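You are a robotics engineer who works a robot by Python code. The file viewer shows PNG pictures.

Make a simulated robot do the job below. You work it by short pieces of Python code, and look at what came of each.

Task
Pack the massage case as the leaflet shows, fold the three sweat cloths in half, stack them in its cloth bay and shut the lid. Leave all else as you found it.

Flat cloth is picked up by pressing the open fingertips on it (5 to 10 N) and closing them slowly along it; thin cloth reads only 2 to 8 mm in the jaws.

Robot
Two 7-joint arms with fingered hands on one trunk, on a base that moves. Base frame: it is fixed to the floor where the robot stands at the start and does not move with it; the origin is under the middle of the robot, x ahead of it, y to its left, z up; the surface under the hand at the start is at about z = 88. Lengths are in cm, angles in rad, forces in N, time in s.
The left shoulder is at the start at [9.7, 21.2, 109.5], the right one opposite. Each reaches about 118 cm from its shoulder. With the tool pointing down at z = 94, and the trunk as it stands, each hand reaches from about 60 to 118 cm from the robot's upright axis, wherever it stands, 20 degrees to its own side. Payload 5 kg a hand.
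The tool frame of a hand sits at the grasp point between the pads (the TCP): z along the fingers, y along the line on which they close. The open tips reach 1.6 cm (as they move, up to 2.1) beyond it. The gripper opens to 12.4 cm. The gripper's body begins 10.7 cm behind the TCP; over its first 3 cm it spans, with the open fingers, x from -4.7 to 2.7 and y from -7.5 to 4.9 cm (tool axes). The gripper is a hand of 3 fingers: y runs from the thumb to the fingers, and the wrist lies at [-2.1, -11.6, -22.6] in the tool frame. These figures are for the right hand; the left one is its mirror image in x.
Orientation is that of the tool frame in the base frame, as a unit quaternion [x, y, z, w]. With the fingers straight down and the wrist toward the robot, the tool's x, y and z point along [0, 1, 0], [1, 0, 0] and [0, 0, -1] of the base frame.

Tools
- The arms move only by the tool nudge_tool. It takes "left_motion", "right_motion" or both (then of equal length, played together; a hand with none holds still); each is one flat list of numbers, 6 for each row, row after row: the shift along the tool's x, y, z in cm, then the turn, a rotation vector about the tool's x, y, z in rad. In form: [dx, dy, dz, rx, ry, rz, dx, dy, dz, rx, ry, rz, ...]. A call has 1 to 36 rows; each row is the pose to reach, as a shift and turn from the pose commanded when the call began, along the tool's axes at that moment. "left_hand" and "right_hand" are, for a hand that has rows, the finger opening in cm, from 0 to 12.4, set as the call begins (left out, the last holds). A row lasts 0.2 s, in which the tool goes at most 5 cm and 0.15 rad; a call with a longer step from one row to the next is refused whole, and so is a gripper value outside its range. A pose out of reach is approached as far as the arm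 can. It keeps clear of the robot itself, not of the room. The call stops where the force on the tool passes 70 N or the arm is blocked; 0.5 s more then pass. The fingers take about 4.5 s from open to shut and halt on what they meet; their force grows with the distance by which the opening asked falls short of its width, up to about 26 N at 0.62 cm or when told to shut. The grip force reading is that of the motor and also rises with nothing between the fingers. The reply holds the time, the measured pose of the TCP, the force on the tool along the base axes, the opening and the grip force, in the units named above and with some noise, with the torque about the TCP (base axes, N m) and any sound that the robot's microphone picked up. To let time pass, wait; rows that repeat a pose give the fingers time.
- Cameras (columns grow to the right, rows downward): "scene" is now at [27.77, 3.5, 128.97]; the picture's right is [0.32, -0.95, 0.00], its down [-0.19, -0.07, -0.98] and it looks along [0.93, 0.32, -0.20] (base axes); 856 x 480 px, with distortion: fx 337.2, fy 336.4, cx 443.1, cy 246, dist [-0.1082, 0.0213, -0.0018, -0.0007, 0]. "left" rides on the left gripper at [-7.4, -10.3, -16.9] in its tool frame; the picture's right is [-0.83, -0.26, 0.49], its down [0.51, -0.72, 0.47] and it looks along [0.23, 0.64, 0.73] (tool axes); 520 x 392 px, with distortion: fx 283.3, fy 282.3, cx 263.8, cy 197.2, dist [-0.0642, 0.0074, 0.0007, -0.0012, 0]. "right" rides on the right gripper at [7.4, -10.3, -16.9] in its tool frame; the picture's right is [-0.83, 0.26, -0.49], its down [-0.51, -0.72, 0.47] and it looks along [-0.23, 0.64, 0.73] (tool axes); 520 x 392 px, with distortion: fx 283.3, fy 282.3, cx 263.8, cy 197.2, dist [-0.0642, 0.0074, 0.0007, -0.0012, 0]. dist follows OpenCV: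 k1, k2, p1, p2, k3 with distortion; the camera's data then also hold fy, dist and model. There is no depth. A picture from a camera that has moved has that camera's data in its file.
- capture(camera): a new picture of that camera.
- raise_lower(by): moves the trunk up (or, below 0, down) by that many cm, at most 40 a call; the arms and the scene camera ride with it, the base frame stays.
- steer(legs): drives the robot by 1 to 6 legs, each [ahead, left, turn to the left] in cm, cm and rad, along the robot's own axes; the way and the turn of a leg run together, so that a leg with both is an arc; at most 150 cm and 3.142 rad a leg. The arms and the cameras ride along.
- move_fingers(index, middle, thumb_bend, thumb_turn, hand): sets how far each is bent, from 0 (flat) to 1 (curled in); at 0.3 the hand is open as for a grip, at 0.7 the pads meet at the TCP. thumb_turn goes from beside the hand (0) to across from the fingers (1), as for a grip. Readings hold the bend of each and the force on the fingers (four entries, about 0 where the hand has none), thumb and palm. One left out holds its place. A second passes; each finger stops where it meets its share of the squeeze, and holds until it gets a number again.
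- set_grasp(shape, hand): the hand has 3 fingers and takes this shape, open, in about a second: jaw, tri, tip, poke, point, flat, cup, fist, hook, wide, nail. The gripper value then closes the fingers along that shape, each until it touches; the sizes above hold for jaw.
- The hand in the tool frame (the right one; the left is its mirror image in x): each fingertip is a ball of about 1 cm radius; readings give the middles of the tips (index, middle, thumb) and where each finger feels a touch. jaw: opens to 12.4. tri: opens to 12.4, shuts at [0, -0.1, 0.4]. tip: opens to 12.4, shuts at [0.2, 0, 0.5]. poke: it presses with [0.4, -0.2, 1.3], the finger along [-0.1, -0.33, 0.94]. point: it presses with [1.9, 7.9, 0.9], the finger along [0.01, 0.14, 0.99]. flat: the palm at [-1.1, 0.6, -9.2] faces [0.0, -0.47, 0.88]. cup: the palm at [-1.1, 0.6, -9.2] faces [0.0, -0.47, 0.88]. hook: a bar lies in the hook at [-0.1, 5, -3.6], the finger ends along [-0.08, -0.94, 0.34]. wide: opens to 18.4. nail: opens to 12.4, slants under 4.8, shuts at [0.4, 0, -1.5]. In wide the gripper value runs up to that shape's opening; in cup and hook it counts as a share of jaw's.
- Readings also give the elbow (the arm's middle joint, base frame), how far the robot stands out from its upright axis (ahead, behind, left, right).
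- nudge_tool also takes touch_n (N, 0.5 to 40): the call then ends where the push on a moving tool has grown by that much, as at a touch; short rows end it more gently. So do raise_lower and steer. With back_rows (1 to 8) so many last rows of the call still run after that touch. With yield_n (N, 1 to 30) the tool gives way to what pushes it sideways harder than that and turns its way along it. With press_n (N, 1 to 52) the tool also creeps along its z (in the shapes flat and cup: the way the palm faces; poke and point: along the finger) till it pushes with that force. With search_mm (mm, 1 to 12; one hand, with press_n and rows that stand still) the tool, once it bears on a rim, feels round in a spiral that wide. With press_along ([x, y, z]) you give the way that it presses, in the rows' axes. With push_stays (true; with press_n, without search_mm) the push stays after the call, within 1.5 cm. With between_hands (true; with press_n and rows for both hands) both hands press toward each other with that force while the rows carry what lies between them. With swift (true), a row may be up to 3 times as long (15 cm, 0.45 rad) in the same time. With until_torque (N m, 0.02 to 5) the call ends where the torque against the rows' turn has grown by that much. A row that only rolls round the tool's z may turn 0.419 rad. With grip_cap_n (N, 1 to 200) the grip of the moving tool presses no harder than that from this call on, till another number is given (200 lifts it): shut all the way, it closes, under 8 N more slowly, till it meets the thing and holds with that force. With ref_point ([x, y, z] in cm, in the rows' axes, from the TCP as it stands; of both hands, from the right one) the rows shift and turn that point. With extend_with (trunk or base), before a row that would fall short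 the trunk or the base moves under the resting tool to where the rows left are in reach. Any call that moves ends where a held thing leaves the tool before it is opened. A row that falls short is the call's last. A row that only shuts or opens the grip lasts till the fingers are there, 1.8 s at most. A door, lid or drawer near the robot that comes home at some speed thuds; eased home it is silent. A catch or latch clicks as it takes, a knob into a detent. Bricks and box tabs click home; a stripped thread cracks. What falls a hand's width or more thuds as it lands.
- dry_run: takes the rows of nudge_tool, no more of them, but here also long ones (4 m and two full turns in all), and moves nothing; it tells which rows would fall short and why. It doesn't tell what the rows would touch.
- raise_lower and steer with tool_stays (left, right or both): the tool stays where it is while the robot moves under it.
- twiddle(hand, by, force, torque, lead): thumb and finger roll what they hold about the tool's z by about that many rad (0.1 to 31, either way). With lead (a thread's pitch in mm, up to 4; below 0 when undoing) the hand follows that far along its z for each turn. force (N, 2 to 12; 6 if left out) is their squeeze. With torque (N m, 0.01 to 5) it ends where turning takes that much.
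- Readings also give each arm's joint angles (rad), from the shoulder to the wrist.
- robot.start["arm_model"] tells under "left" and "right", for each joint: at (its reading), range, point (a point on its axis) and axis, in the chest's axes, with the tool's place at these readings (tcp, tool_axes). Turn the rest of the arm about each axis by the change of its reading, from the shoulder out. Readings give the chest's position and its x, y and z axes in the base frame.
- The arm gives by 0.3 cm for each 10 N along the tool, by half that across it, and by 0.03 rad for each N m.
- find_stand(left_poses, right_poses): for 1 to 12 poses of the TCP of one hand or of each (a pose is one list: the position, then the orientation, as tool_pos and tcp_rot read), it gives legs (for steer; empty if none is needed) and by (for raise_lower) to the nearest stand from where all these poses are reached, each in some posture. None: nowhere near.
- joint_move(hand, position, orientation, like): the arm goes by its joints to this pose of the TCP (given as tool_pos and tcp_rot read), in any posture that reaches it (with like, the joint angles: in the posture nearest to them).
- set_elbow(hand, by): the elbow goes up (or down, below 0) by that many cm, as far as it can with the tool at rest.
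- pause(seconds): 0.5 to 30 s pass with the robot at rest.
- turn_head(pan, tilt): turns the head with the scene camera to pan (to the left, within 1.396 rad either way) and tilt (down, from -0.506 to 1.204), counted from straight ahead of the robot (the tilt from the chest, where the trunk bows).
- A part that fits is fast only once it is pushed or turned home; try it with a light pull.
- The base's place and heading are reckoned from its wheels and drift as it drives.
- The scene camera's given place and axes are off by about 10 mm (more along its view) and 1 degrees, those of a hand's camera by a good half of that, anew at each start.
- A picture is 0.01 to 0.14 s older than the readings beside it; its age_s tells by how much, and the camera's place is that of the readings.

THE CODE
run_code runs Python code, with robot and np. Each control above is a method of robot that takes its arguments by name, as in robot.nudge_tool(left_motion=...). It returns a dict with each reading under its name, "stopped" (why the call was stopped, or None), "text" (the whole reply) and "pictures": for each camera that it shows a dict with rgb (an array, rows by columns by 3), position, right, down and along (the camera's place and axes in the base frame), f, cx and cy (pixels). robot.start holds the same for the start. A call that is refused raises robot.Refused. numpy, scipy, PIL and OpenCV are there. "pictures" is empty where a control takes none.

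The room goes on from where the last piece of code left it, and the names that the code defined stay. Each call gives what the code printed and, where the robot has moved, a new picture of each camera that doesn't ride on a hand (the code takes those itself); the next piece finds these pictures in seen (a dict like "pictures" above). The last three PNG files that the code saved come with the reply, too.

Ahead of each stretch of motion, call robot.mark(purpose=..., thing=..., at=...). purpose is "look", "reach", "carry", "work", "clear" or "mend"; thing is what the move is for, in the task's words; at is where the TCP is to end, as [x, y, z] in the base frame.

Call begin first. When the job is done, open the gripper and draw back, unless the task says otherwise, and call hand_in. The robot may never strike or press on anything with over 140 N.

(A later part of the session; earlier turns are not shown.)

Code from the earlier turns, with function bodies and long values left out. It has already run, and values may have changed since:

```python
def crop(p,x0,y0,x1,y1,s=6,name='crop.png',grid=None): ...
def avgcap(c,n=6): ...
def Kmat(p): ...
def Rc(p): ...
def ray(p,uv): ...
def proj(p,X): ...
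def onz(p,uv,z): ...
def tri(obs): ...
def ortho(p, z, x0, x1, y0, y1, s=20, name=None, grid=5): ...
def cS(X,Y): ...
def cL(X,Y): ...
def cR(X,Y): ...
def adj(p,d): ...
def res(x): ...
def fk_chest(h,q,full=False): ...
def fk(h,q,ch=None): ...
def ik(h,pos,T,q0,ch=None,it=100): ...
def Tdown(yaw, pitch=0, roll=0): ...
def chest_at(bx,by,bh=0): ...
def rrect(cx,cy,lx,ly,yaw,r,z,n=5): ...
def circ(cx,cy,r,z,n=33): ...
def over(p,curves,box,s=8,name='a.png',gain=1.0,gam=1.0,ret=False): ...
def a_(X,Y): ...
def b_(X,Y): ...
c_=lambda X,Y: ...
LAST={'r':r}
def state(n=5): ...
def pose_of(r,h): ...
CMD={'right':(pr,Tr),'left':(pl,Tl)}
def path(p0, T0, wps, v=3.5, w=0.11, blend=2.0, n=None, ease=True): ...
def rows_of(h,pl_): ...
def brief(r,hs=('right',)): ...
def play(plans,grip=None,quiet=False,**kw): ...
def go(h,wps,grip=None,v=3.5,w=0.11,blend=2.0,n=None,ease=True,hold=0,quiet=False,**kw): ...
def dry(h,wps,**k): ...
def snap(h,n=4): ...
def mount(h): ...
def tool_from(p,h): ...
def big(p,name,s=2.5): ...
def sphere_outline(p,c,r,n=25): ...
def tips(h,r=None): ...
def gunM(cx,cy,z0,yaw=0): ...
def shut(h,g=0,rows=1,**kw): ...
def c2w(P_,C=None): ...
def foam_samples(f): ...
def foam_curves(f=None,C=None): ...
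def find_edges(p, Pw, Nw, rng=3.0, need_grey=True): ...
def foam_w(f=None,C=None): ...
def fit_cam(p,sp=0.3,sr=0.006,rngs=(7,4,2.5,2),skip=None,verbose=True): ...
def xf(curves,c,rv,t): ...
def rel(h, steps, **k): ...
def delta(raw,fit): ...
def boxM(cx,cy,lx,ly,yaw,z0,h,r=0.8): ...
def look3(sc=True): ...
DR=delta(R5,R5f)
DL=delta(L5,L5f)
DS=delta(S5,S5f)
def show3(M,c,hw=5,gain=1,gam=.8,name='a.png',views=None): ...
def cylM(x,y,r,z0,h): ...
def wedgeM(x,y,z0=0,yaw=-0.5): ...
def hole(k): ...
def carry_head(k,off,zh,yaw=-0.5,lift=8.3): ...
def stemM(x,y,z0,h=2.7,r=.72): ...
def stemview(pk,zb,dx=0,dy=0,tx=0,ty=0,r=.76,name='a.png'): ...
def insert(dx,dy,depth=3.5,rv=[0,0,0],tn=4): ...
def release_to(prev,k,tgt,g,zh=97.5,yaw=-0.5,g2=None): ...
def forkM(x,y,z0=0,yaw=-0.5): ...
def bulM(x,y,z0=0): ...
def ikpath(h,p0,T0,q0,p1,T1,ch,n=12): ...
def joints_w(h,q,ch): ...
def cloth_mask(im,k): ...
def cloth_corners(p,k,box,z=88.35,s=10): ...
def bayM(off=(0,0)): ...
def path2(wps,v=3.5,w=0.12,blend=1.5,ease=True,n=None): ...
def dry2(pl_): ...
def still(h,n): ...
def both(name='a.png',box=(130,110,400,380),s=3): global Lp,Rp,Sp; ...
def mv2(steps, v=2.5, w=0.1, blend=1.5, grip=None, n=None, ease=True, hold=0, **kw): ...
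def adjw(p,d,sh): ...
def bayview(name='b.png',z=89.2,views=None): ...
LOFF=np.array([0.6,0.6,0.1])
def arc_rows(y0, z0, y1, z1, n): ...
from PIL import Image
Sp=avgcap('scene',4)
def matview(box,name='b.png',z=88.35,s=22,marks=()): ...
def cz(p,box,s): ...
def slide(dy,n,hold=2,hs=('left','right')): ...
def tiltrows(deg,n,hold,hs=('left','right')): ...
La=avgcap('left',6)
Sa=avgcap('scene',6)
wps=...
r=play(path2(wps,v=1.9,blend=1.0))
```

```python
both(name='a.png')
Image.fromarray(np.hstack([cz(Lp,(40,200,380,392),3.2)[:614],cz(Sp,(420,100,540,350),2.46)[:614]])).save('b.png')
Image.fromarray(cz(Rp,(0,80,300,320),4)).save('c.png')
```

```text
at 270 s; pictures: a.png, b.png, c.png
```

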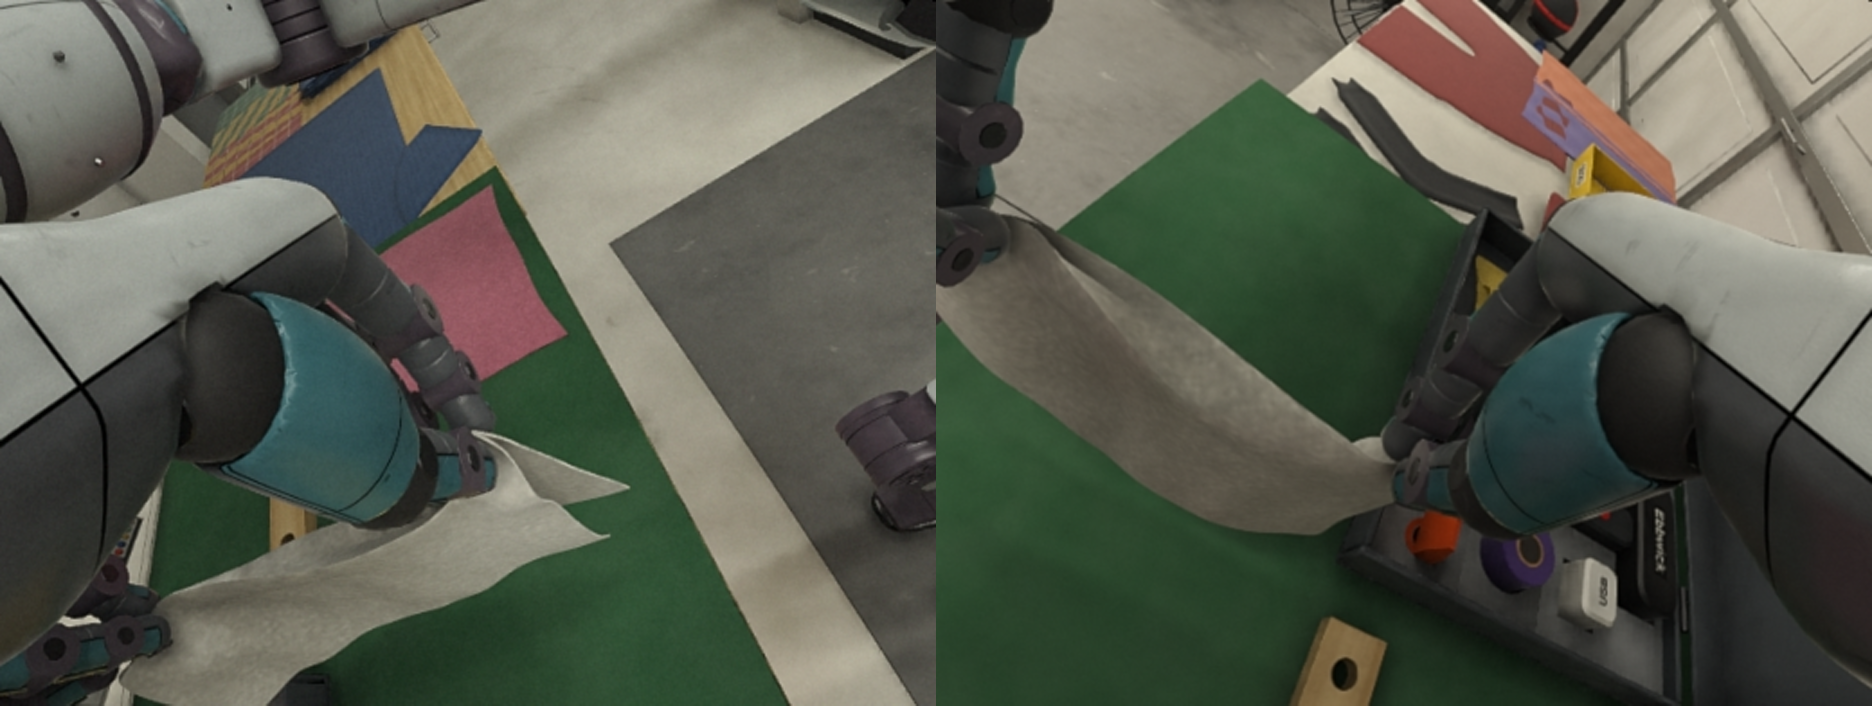

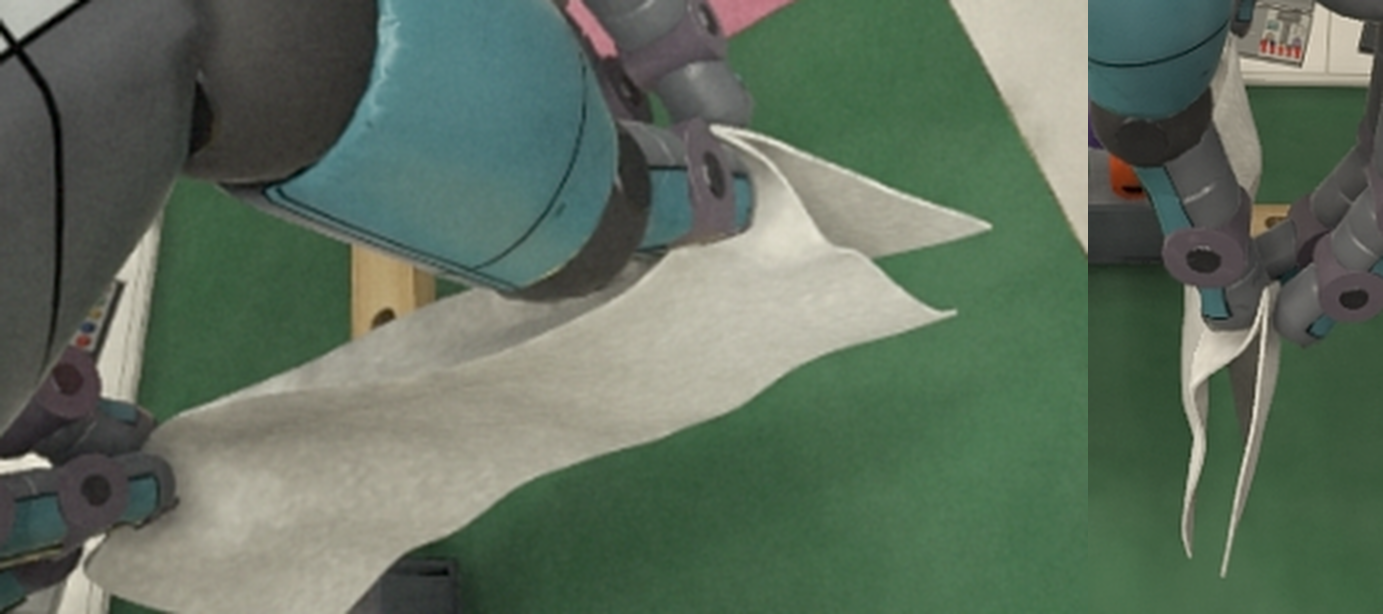

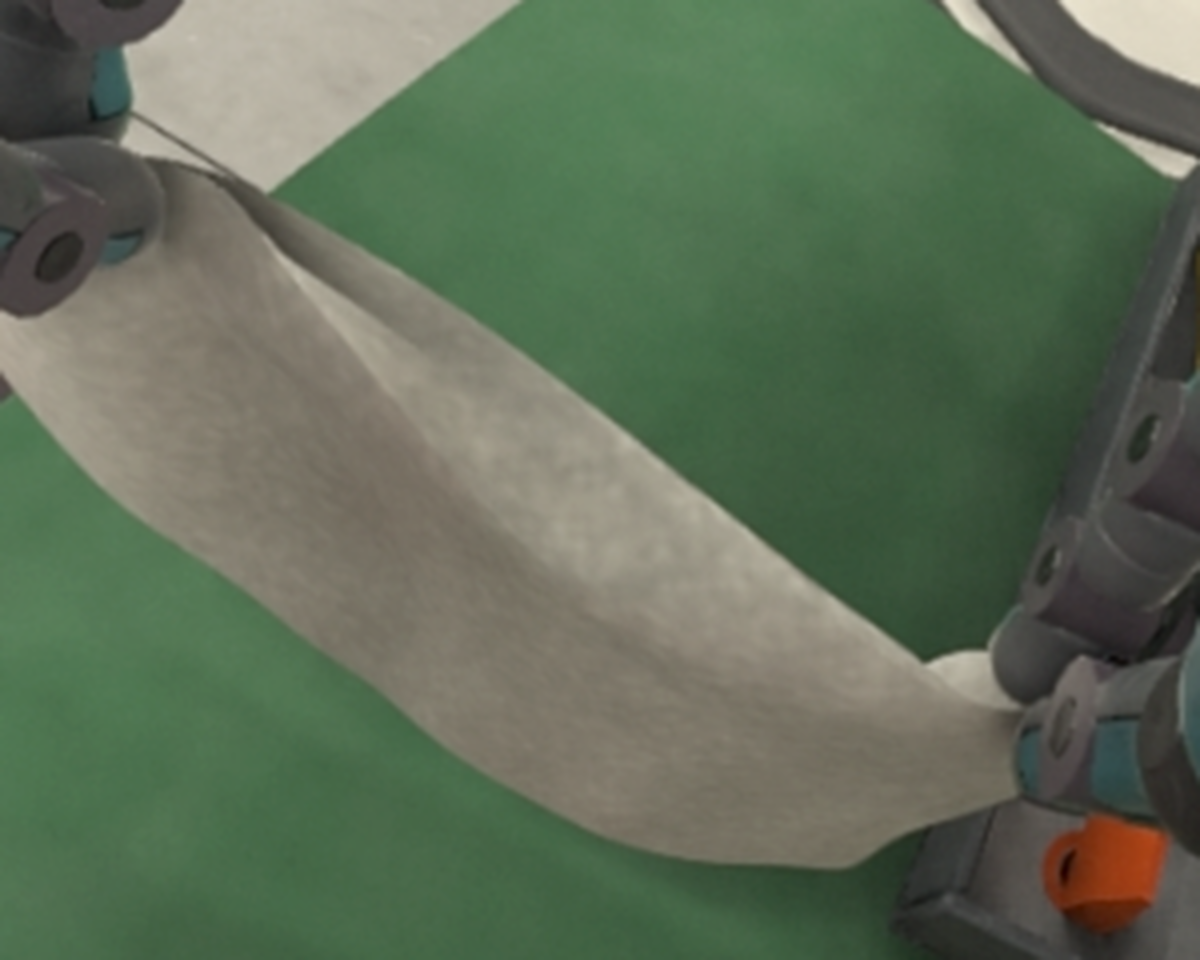

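```python
Lw,Rw,Sw=adjw(Lp,DL,LOFF),adj(Rp,DR),adj(Sp,DS)
print('near right',tri([(Lw,(349.5,270.7)),(Sw,(475,334))]))
print('near left',tri([(Lw,(338.5,297.7)),(Sw,(461,326))]))
def ony(p,uv,y):
    d=ray(p,uv); return p['position']+d*(y-p['position'][1])/d[1]
for uv in [(213,296.5),(150,289),(100,258),(30,205),(235,285)]:
    print('R',uv,[ony(Rw,uv,y).round(1) for y in (11,12,13)])
for uv in [(300,314),(270,328),(205,352),(165,374),(149,391),(68,378),(75,386)]:
    print('L',uv,[ony(Lw,uv,y).round(1) for y in (13,14,15)])
```

```text
near right (array([57.73, 13.62, 97.03]), [array([0.5, 0.4]), array([ 0.5, -0.4])])
near left (array([60.19, 14.62, 94.34]), [array([0.7, 0.5]), array([ 0.7, -0.5])])
R (213, 296.5) [array([ 80.7,  11. , 100.5]), array([81.5, 12. , 97.7]), array([82.3, 13. , 94.8])]
R (150, 289) [array([76.2, 11. , 94.5]), array([76.4, 12. , 90.8]), array([76.6, 13. , 87.2])]
R (100, 258) [array([70.9, 11. , 96.3]), array([70.4, 12. , 92.8]), array([70. , 13. , 89.4])]
R (30, 205) [array([ 64.9,  11. , 100.1]), array([63.7, 12. , 97.1]), array([62.6, 13. , 94.1])]
R (235, 285) [array([ 80.8,  11. , 104.8]), array([ 81.6,  12. , 102.4]), array([ 82.4,  13. , 100.1])]
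L (300, 314) [array([66.1, 13. , 89.9]), array([65. , 14. , 93.2]), array([63.9, 15. , 96.4])]
L (270, 328) [array([70.4, 13. , 89.9]), array([68.9, 14. , 93.1]), array([67.4, 15. , 96.4])]
L (205, 352) [array([79.1, 13. , 91.9]), array([76.7, 14. , 95. ]), array([74.3, 15. , 98. ])]
L (165, 374) [array([87.6, 13. , 90.3]), array([84.4, 14. , 93.5]), array([81.2, 15. , 96.8])]
L (149, 391) [array([95.9, 13. , 85.7]), array([91.9, 14. , 89.3]), array([87.8, 15. , 93. ])]
L (68, 378) [array([ 90.1,  13. , 102.5]), array([ 86.7,  14. , 104.5]), array([ 83.2,  15. , 106.5])]
L (75, 386) [array([93.1, 13. , 99.7]), array([ 89.4,  14. , 102. ]), array([ 85.6,  15. , 104.3])]
at 270 s; pictures: none, as the robot has not moved
```

```python
robot.mark(purpose='carry',thing='grey sweat cloth',at=[112.0,44.0,94.0])
r=robot.steer(legs=[[-0.3,35.7,0.008]]); LAST['r']=r
for h in ('left','right'): CMD[h]=pose_of(r,h)
print([l for l in r['text'].split('\n') if l.startswith(('robot x',))]); brief(r,('left','right'))
Sp=avgcap('scene',4); Sw=adj(Sp,DS)
im=ortho(Sw,92.8,80,122,10,62,20,None,5)
Image.fromarray(im).save('b.png')
```

```text
['robot x, y, heading: [16.47, 52.15, -0.012]']
left t 273.9 pos [ 62.93  49.12 106.71] yaw -89.4 z [-0. -0. -1.] F [0.0, -0.4, -0.4] M [0.04, -0.03, 0.01] gap 0.0 grip 20.1 ff [0.0, 0.1, 0.0, 0.0, 0.0, 0.0] 
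   tips [[-0.98, 1.44, 0.37], [1.46, 0.67, 0.61], [-0.25, -0.43, 0.35]] q [2.257, 0.735, -1.126, 2.283, 1.899, -1.257, 0.073]
right t 273.9 pos [ 81.98  48.67 107.01] yaw 90.2 z [-0. -0. -1.] F [-0.1, -0.3, -0.4] M [0.1, 0.06, 0.01] gap 0.0 grip 20.0 ff [0.0, 0.0, 0.0, 0.1, 0.1, 0.0] 
   tips [[0.85, 0.81, 0.62], [-1.57, -0.03, 0.34], [-0.11, -0.74, 0.42]] q [2.231, 0.71, -1.19, 1.831, 1.974, -1.361, -0.408]
at 276 s; pictures: scene, b.png
```

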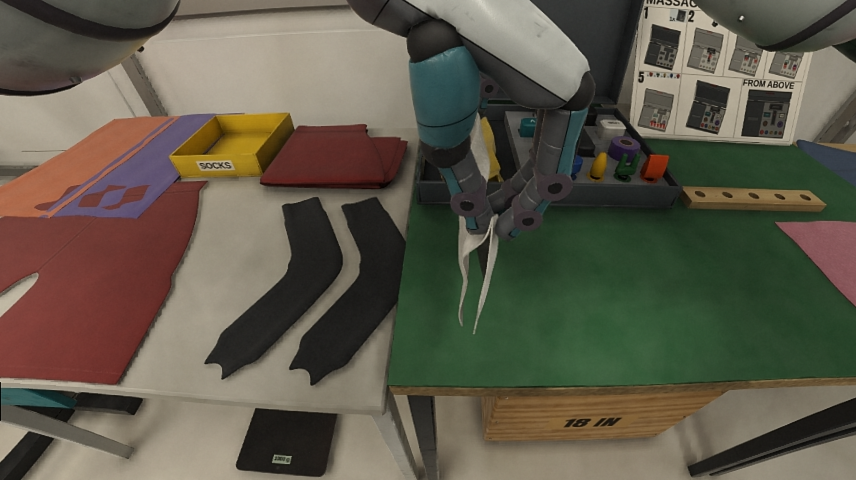

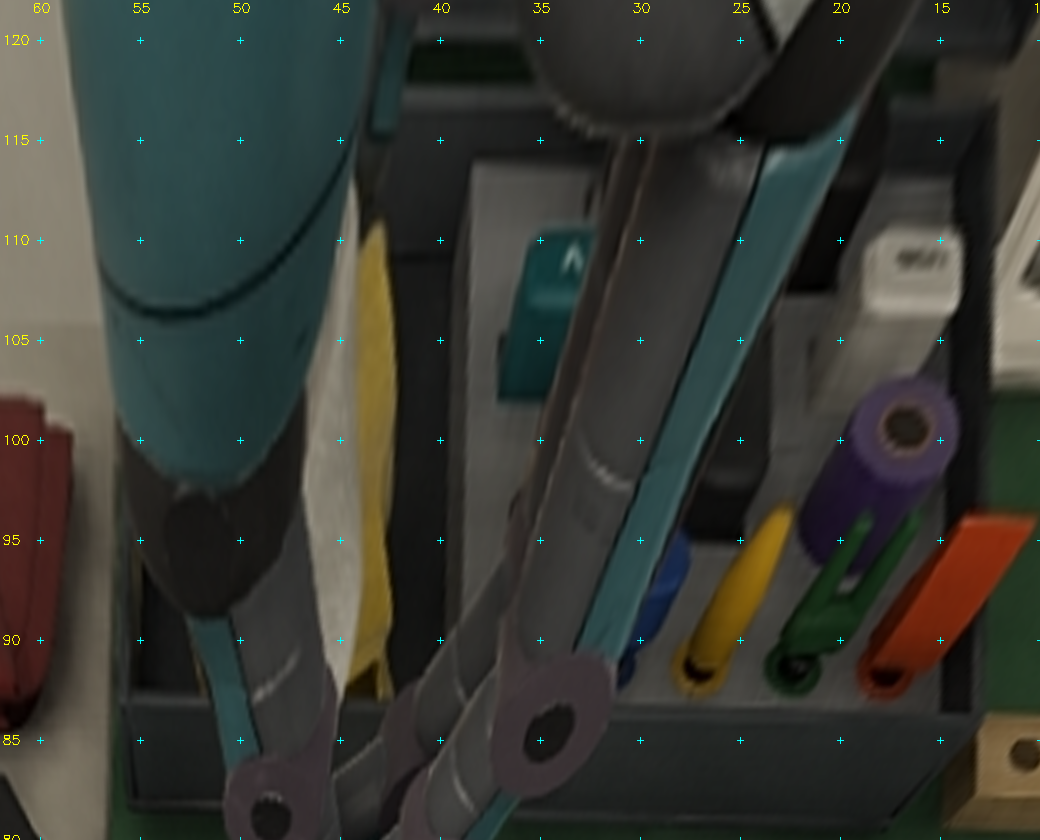

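```python
wps={'left':[(np.array([89.5,51.8,107.3]),Tdown(-90)),(np.array([93.1,52.6,106.5]),None),(np.array([93.1,52.9,103.4]),None)],
     'right':[(np.array([108.55,51.35,107.5]),Tdown(90)),(np.array([112.15,52.15,106.6]),None),(np.array([112.15,52.45,103.4]),None)]}
pl_=path2(wps,v=2.6,blend=1.5)
dry2(pl_)
r=play(pl_)
both(name='a.png')
```

```text
15 every row is in reach
left fingertips at the last pose, as now bent (base frame): [[92.2, 51.4, 103.0], [94.6, 52.2, 102.8], [92.9, 53.2, 103.1]]
right fingertips at the last pose, as now bent (base frame): [[111.2, 53.2, 102.8], [113.6, 52.4, 103.1], [112.2, 51.7, 103.0]]
left t 283.8 pos [ 93.09  52.77 103.47] yaw -90.0 z [ 0.  0. -1.] F [0.0, -0.5, -0.2] M [0.07, -0.04, 0.02] gap 0.0 grip 19.6 ff [0.1, 0.0, 0.1, 0.0, 0.1, 0.0] 
   tips [[-0.98, 1.44, 0.37], [1.46, 0.67, 0.61], [-0.25, -0.43, 0.35]] q [2.159, 0.579, -1.173, 1.536, 1.887, -1.408, -0.576]
right t 283.8 pos [112.1   52.4  103.45] yaw 89.9 z [ 0. -0. -1.] F [-0.1, -0.4, -0.1] M [0.07, 0.05, 0.02] gap 0.0 grip 19.7 ff [0.0, 0.1, 0.1, 0.0, 0.1, 0.0] 
   tips [[0.85, 0.81, 0.62], [-1.57, -0.03, 0.34], [-0.11, -0.74, 0.42]] q [2.279, 0.133, -1.22, 0.572, 1.89, -1.548, -1.086]
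   ["left joints allow a turn about the tool's z of: [1.745, -2.269]", "right joints allow a turn about the tool's z of: [2.094, 0.0]"]
at 289 s; pictures: scene, a.png
```

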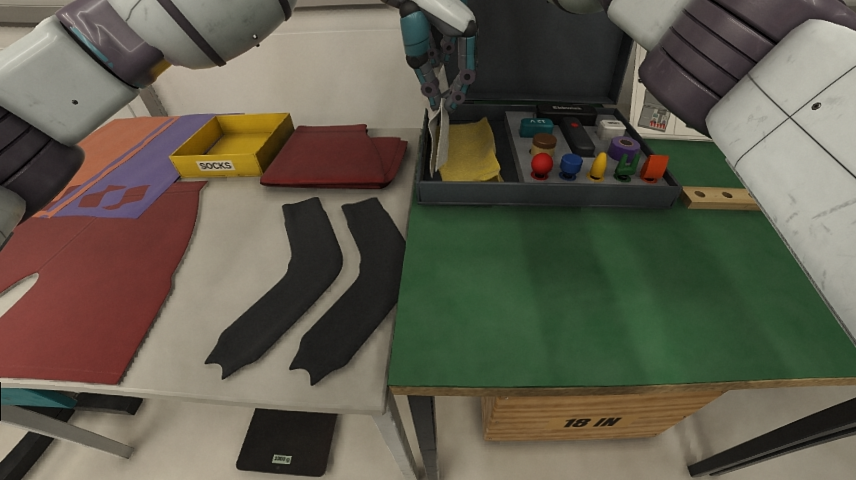

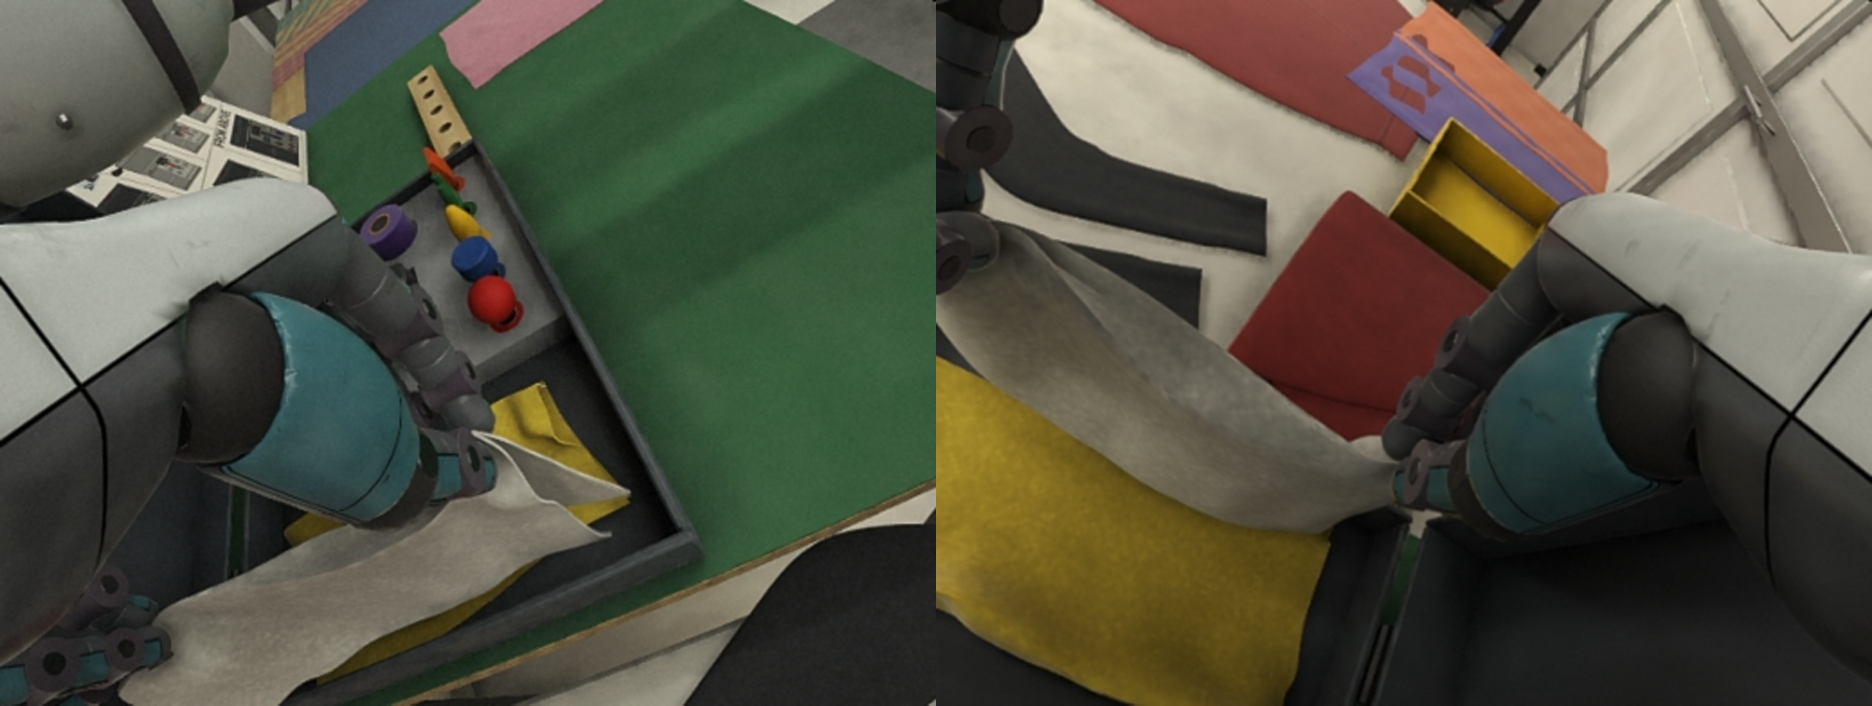

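```python
Sa=avgcap('scene',8)
Image.fromarray(cz(Sa,(400,70,520,200),7)).save('b.png')
Lw,Rw,Sw=adjw(Lp,DL,LOFF),adj(Rp,DR),adj(Sa,DS)
print('near right',tri([(Lw,(350,273)),(Sw,(438,171))]))
print('near left',tri([(Lw,(339.5,297.5)),(Sw,(432,178))]))
bayview('c.png')
```

```text
near right (array([88.35, 52.83, 93.8 ]), [array([-2. , -2.1]), array([-1.4,  0.7])])
near left (array([90.65, 53.73, 91.04]), [array([-0.6, -0.6]), array([-0.4,  0.2])])
at 289 s; pictures: b.png, c.png
```

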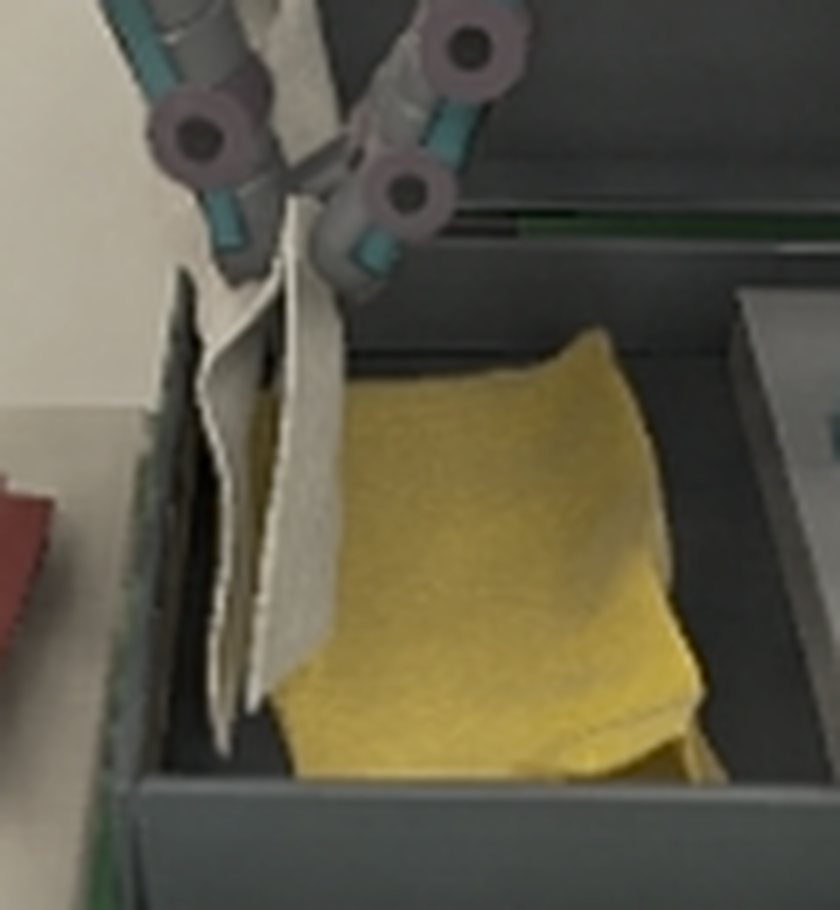

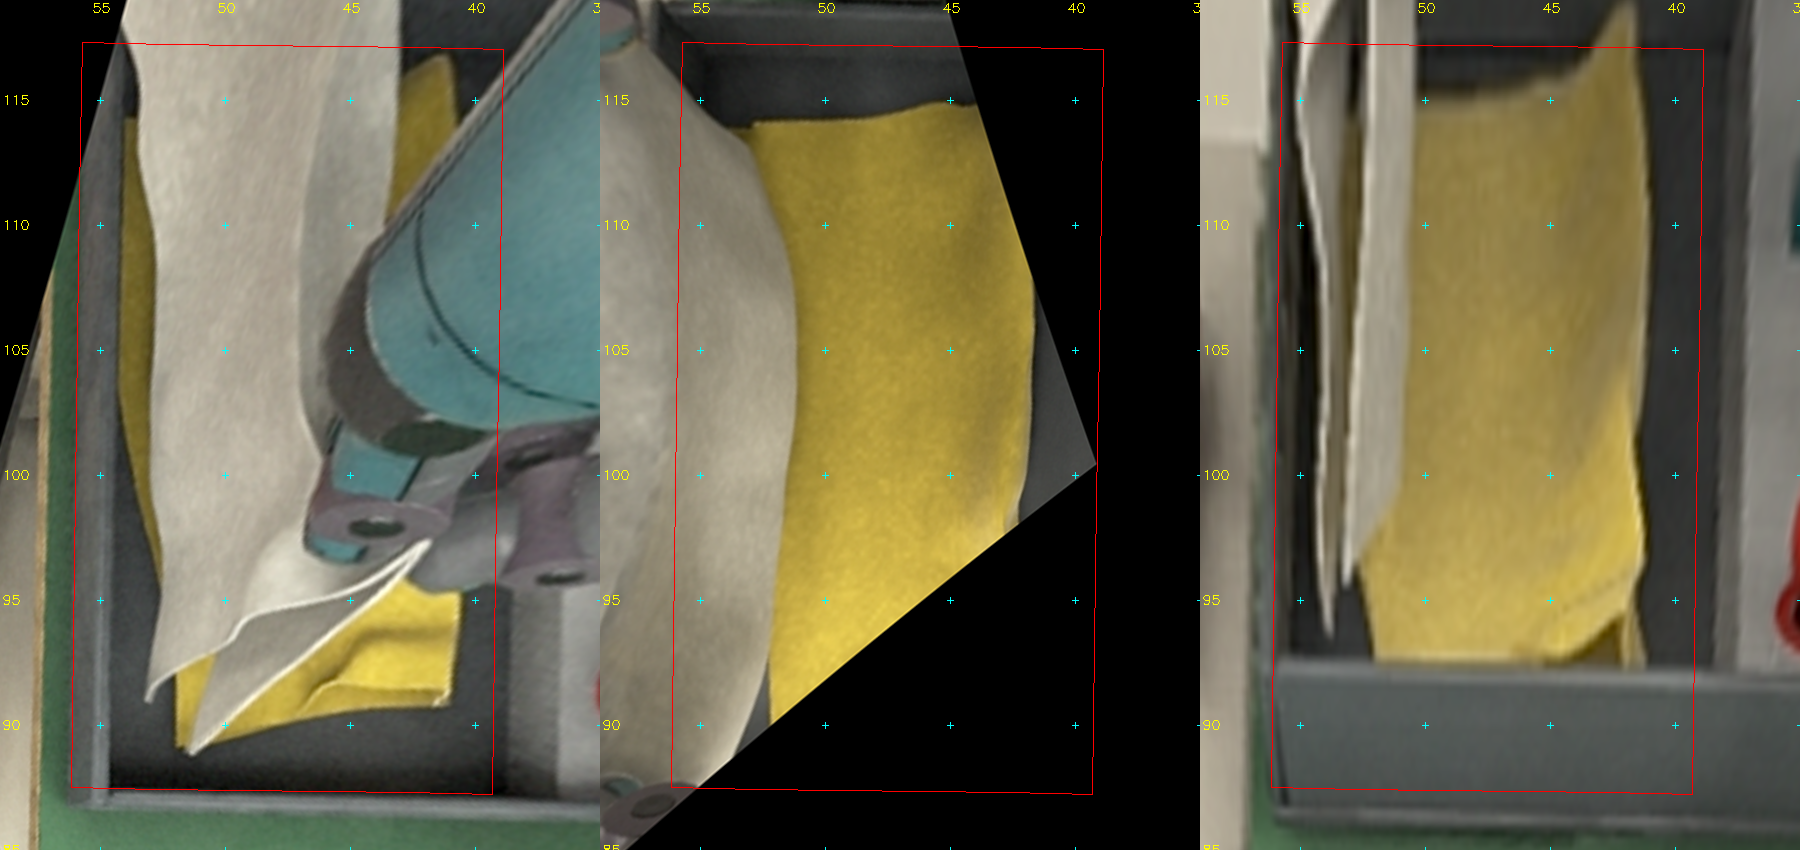

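```python
xl,xr=93.1,112.15
def yz(h,pts,T=None):
    x=xl if h=='left' else xr; dy=0.6 if h=='left' else 0.15
    return [(np.array([x,y+dy,z]),T) for y,z in pts]
wps={'left':yz('left',[(53.0,102.5),(52.8,101.0),(52.5,99.9),(52.3,98.7)]),
     'right':yz('right',[(53.5,102.5),(52.8,101.3),(52.0,100.2),(51.6,99.3)])}
r=play(path2(wps,v=0.9,blend=0.4))
both(name='a.png'); Sa=avgcap('scene',6)
Image.fromarray(cz(Sa,(400,70,520,200),7)).save('b.png'); bayview('c.png')
```

```text
left t 291.2 pos [93.13 52.94 98.63] yaw -90.0 z [ 0.  0. -1.] F [0.2, -0.4, -0.1] M [0.03, -0.06, 0.03] gap 0.0 grip 19.7 ff [0.0, 0.0, 0.1, 0.0, 0.0, 0.1] 
   tips [[-0.98, 1.44, 0.37], [1.46, 0.67, 0.61], [-0.25, -0.43, 0.35]] q [2.108, 0.6, -1.203, 1.567, 1.861, -1.354, -0.599]
right t 291.2 pos [112.19  51.76  99.25] yaw 89.8 z [ 0.01 -0.   -1.  ] F [-0.4, -0.3, -0.1] M [0.06, 0.03, 0.0] gap 0.0 grip 19.8 ff [0.0, 0.0, 0.1, 0.0, 0.1, 0.0] 
   tips [[0.85, 0.81, 0.62], [-1.57, -0.03, 0.34], [-0.11, -0.74, 0.42]] q [2.236, 0.175, -1.26, 0.641, 1.913, -1.496, -1.089]
   ["left joints allow a turn about the tool's z of: [1.92, -2.269]", "right joints allow a turn about the tool's z of: [2.618, -0.175]"]
at 302 s; pictures: scene, a.png, b.png, c.png
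```

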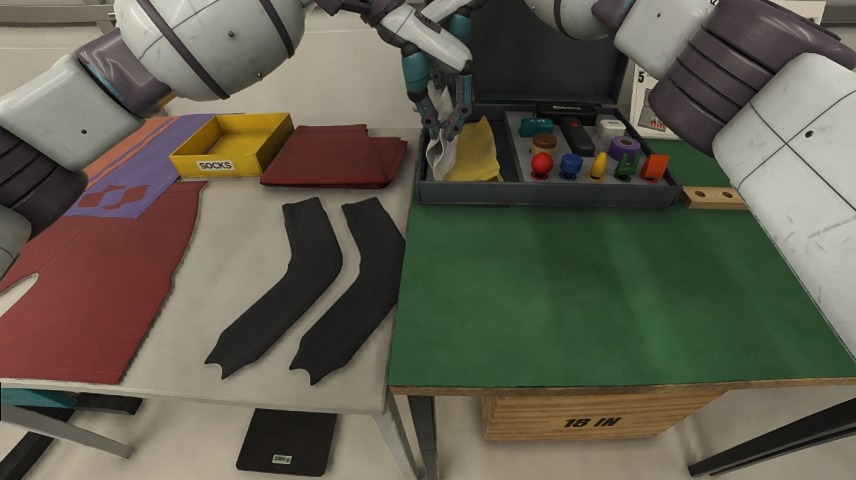

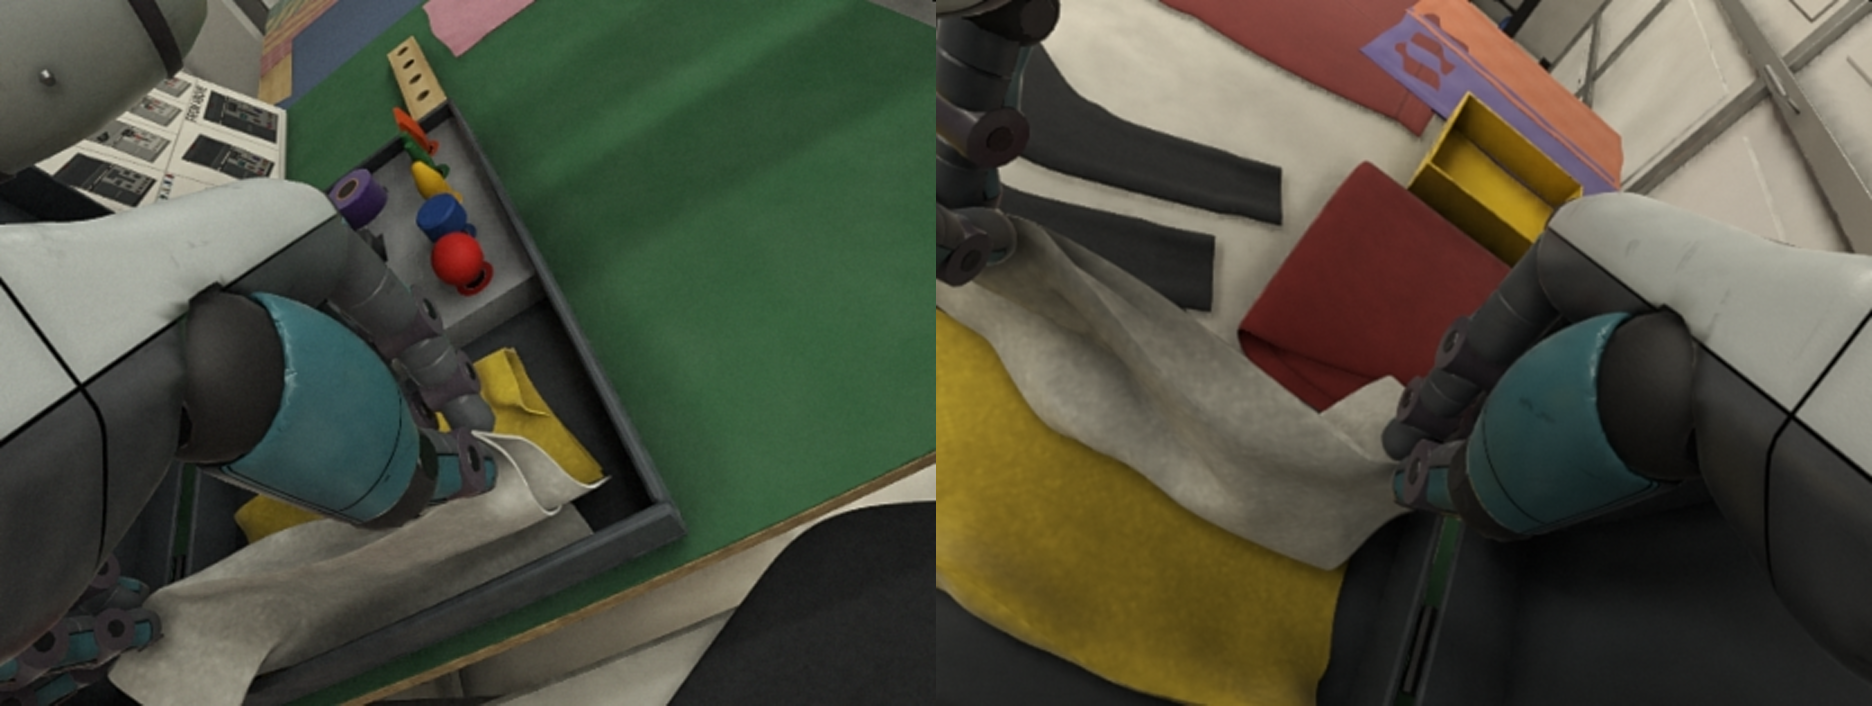

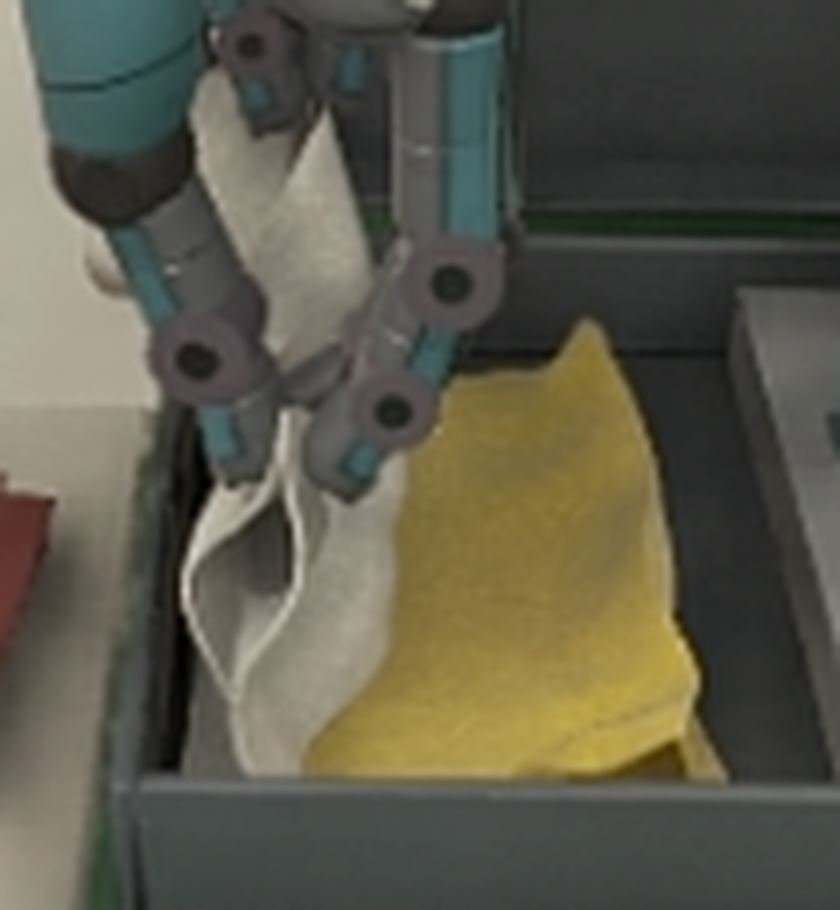

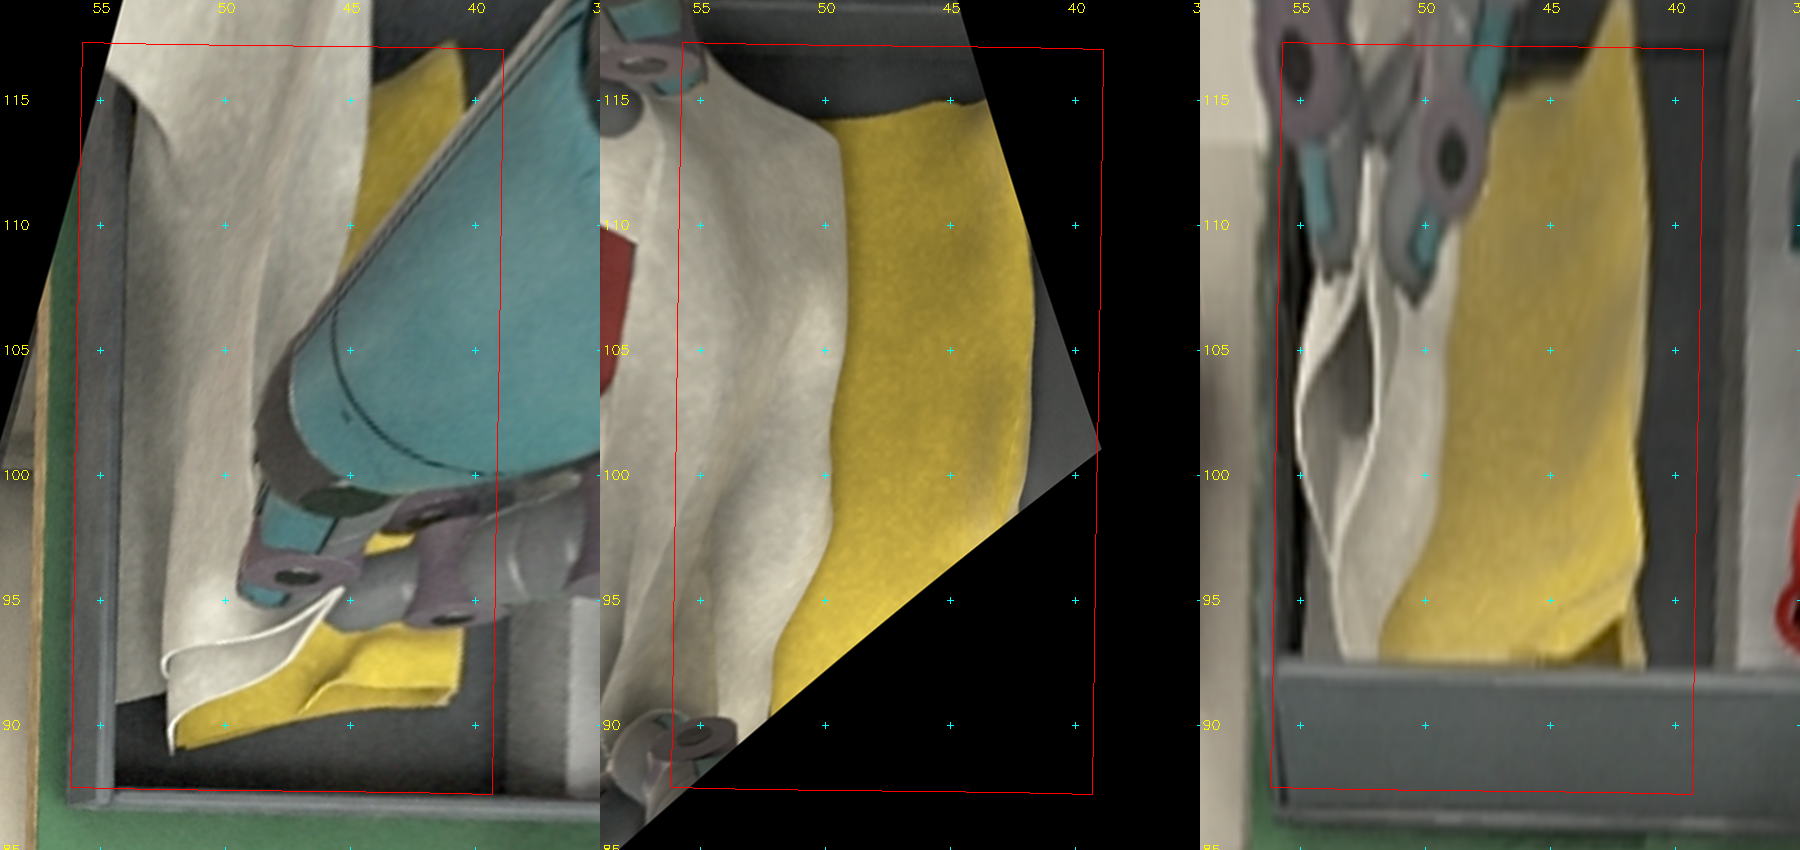

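```python
wps={'left':yz('left',[(48.6,97.9),(45.5,95.4),(43.9,93.1)]),
     'right':yz('right',[(48.2,98.5),(45.1,96.4),(43.4,94.5)])}
r=play(path2(wps,v=1.3,blend=0.8))
both(name='a.png'); Sa=avgcap('scene',6)
Image.fromarray(cz(Sa,(410,70,530,200),7)).save('b.png'); bayview('c.png')
```

```text
left t 308.3 pos [93.1  44.5  93.09] yaw -90.0 z [ 0.  0. -1.] F [0.4, -0.3, -0.2] M [0.01, -0.06, 0.02] gap 0.0 grip 20.4 ff [0.1, 0.1, 0.0, 0.0, 0.0, 0.0] 
   tips [[-0.97, 1.46, 0.34], [1.46, 0.67, 0.61], [-0.25, -0.43, 0.35]] q [2.061, 0.476, -1.255, 1.543, 1.765, -1.262, -0.539]
right t 308.3 pos [112.12  43.65  94.47] yaw 89.8 z [ 0.01 -0.   -1.  ] F [-0.6, -0.3, -0.2] M [0.05, 0.06, 0.02] gap 0.0 grip 20.6 ff [0.1, 0.0, 0.0, 0.0, 0.0, 0.1] 
   tips [[0.85, 0.81, 0.62], [-1.57, -0.03, 0.34], [-0.11, -0.74, 0.42]] q [2.164, 0.304, -1.244, 0.731, 1.902, -1.494, -1.147]
   ["left joints allow a turn about the tool's z of: [1.745, -2.269]", "right joints allow a turn about the tool's z of: [2.618, -0.175]"]
at 310 s; pictures: scene, a.png, b.png, c.png
```

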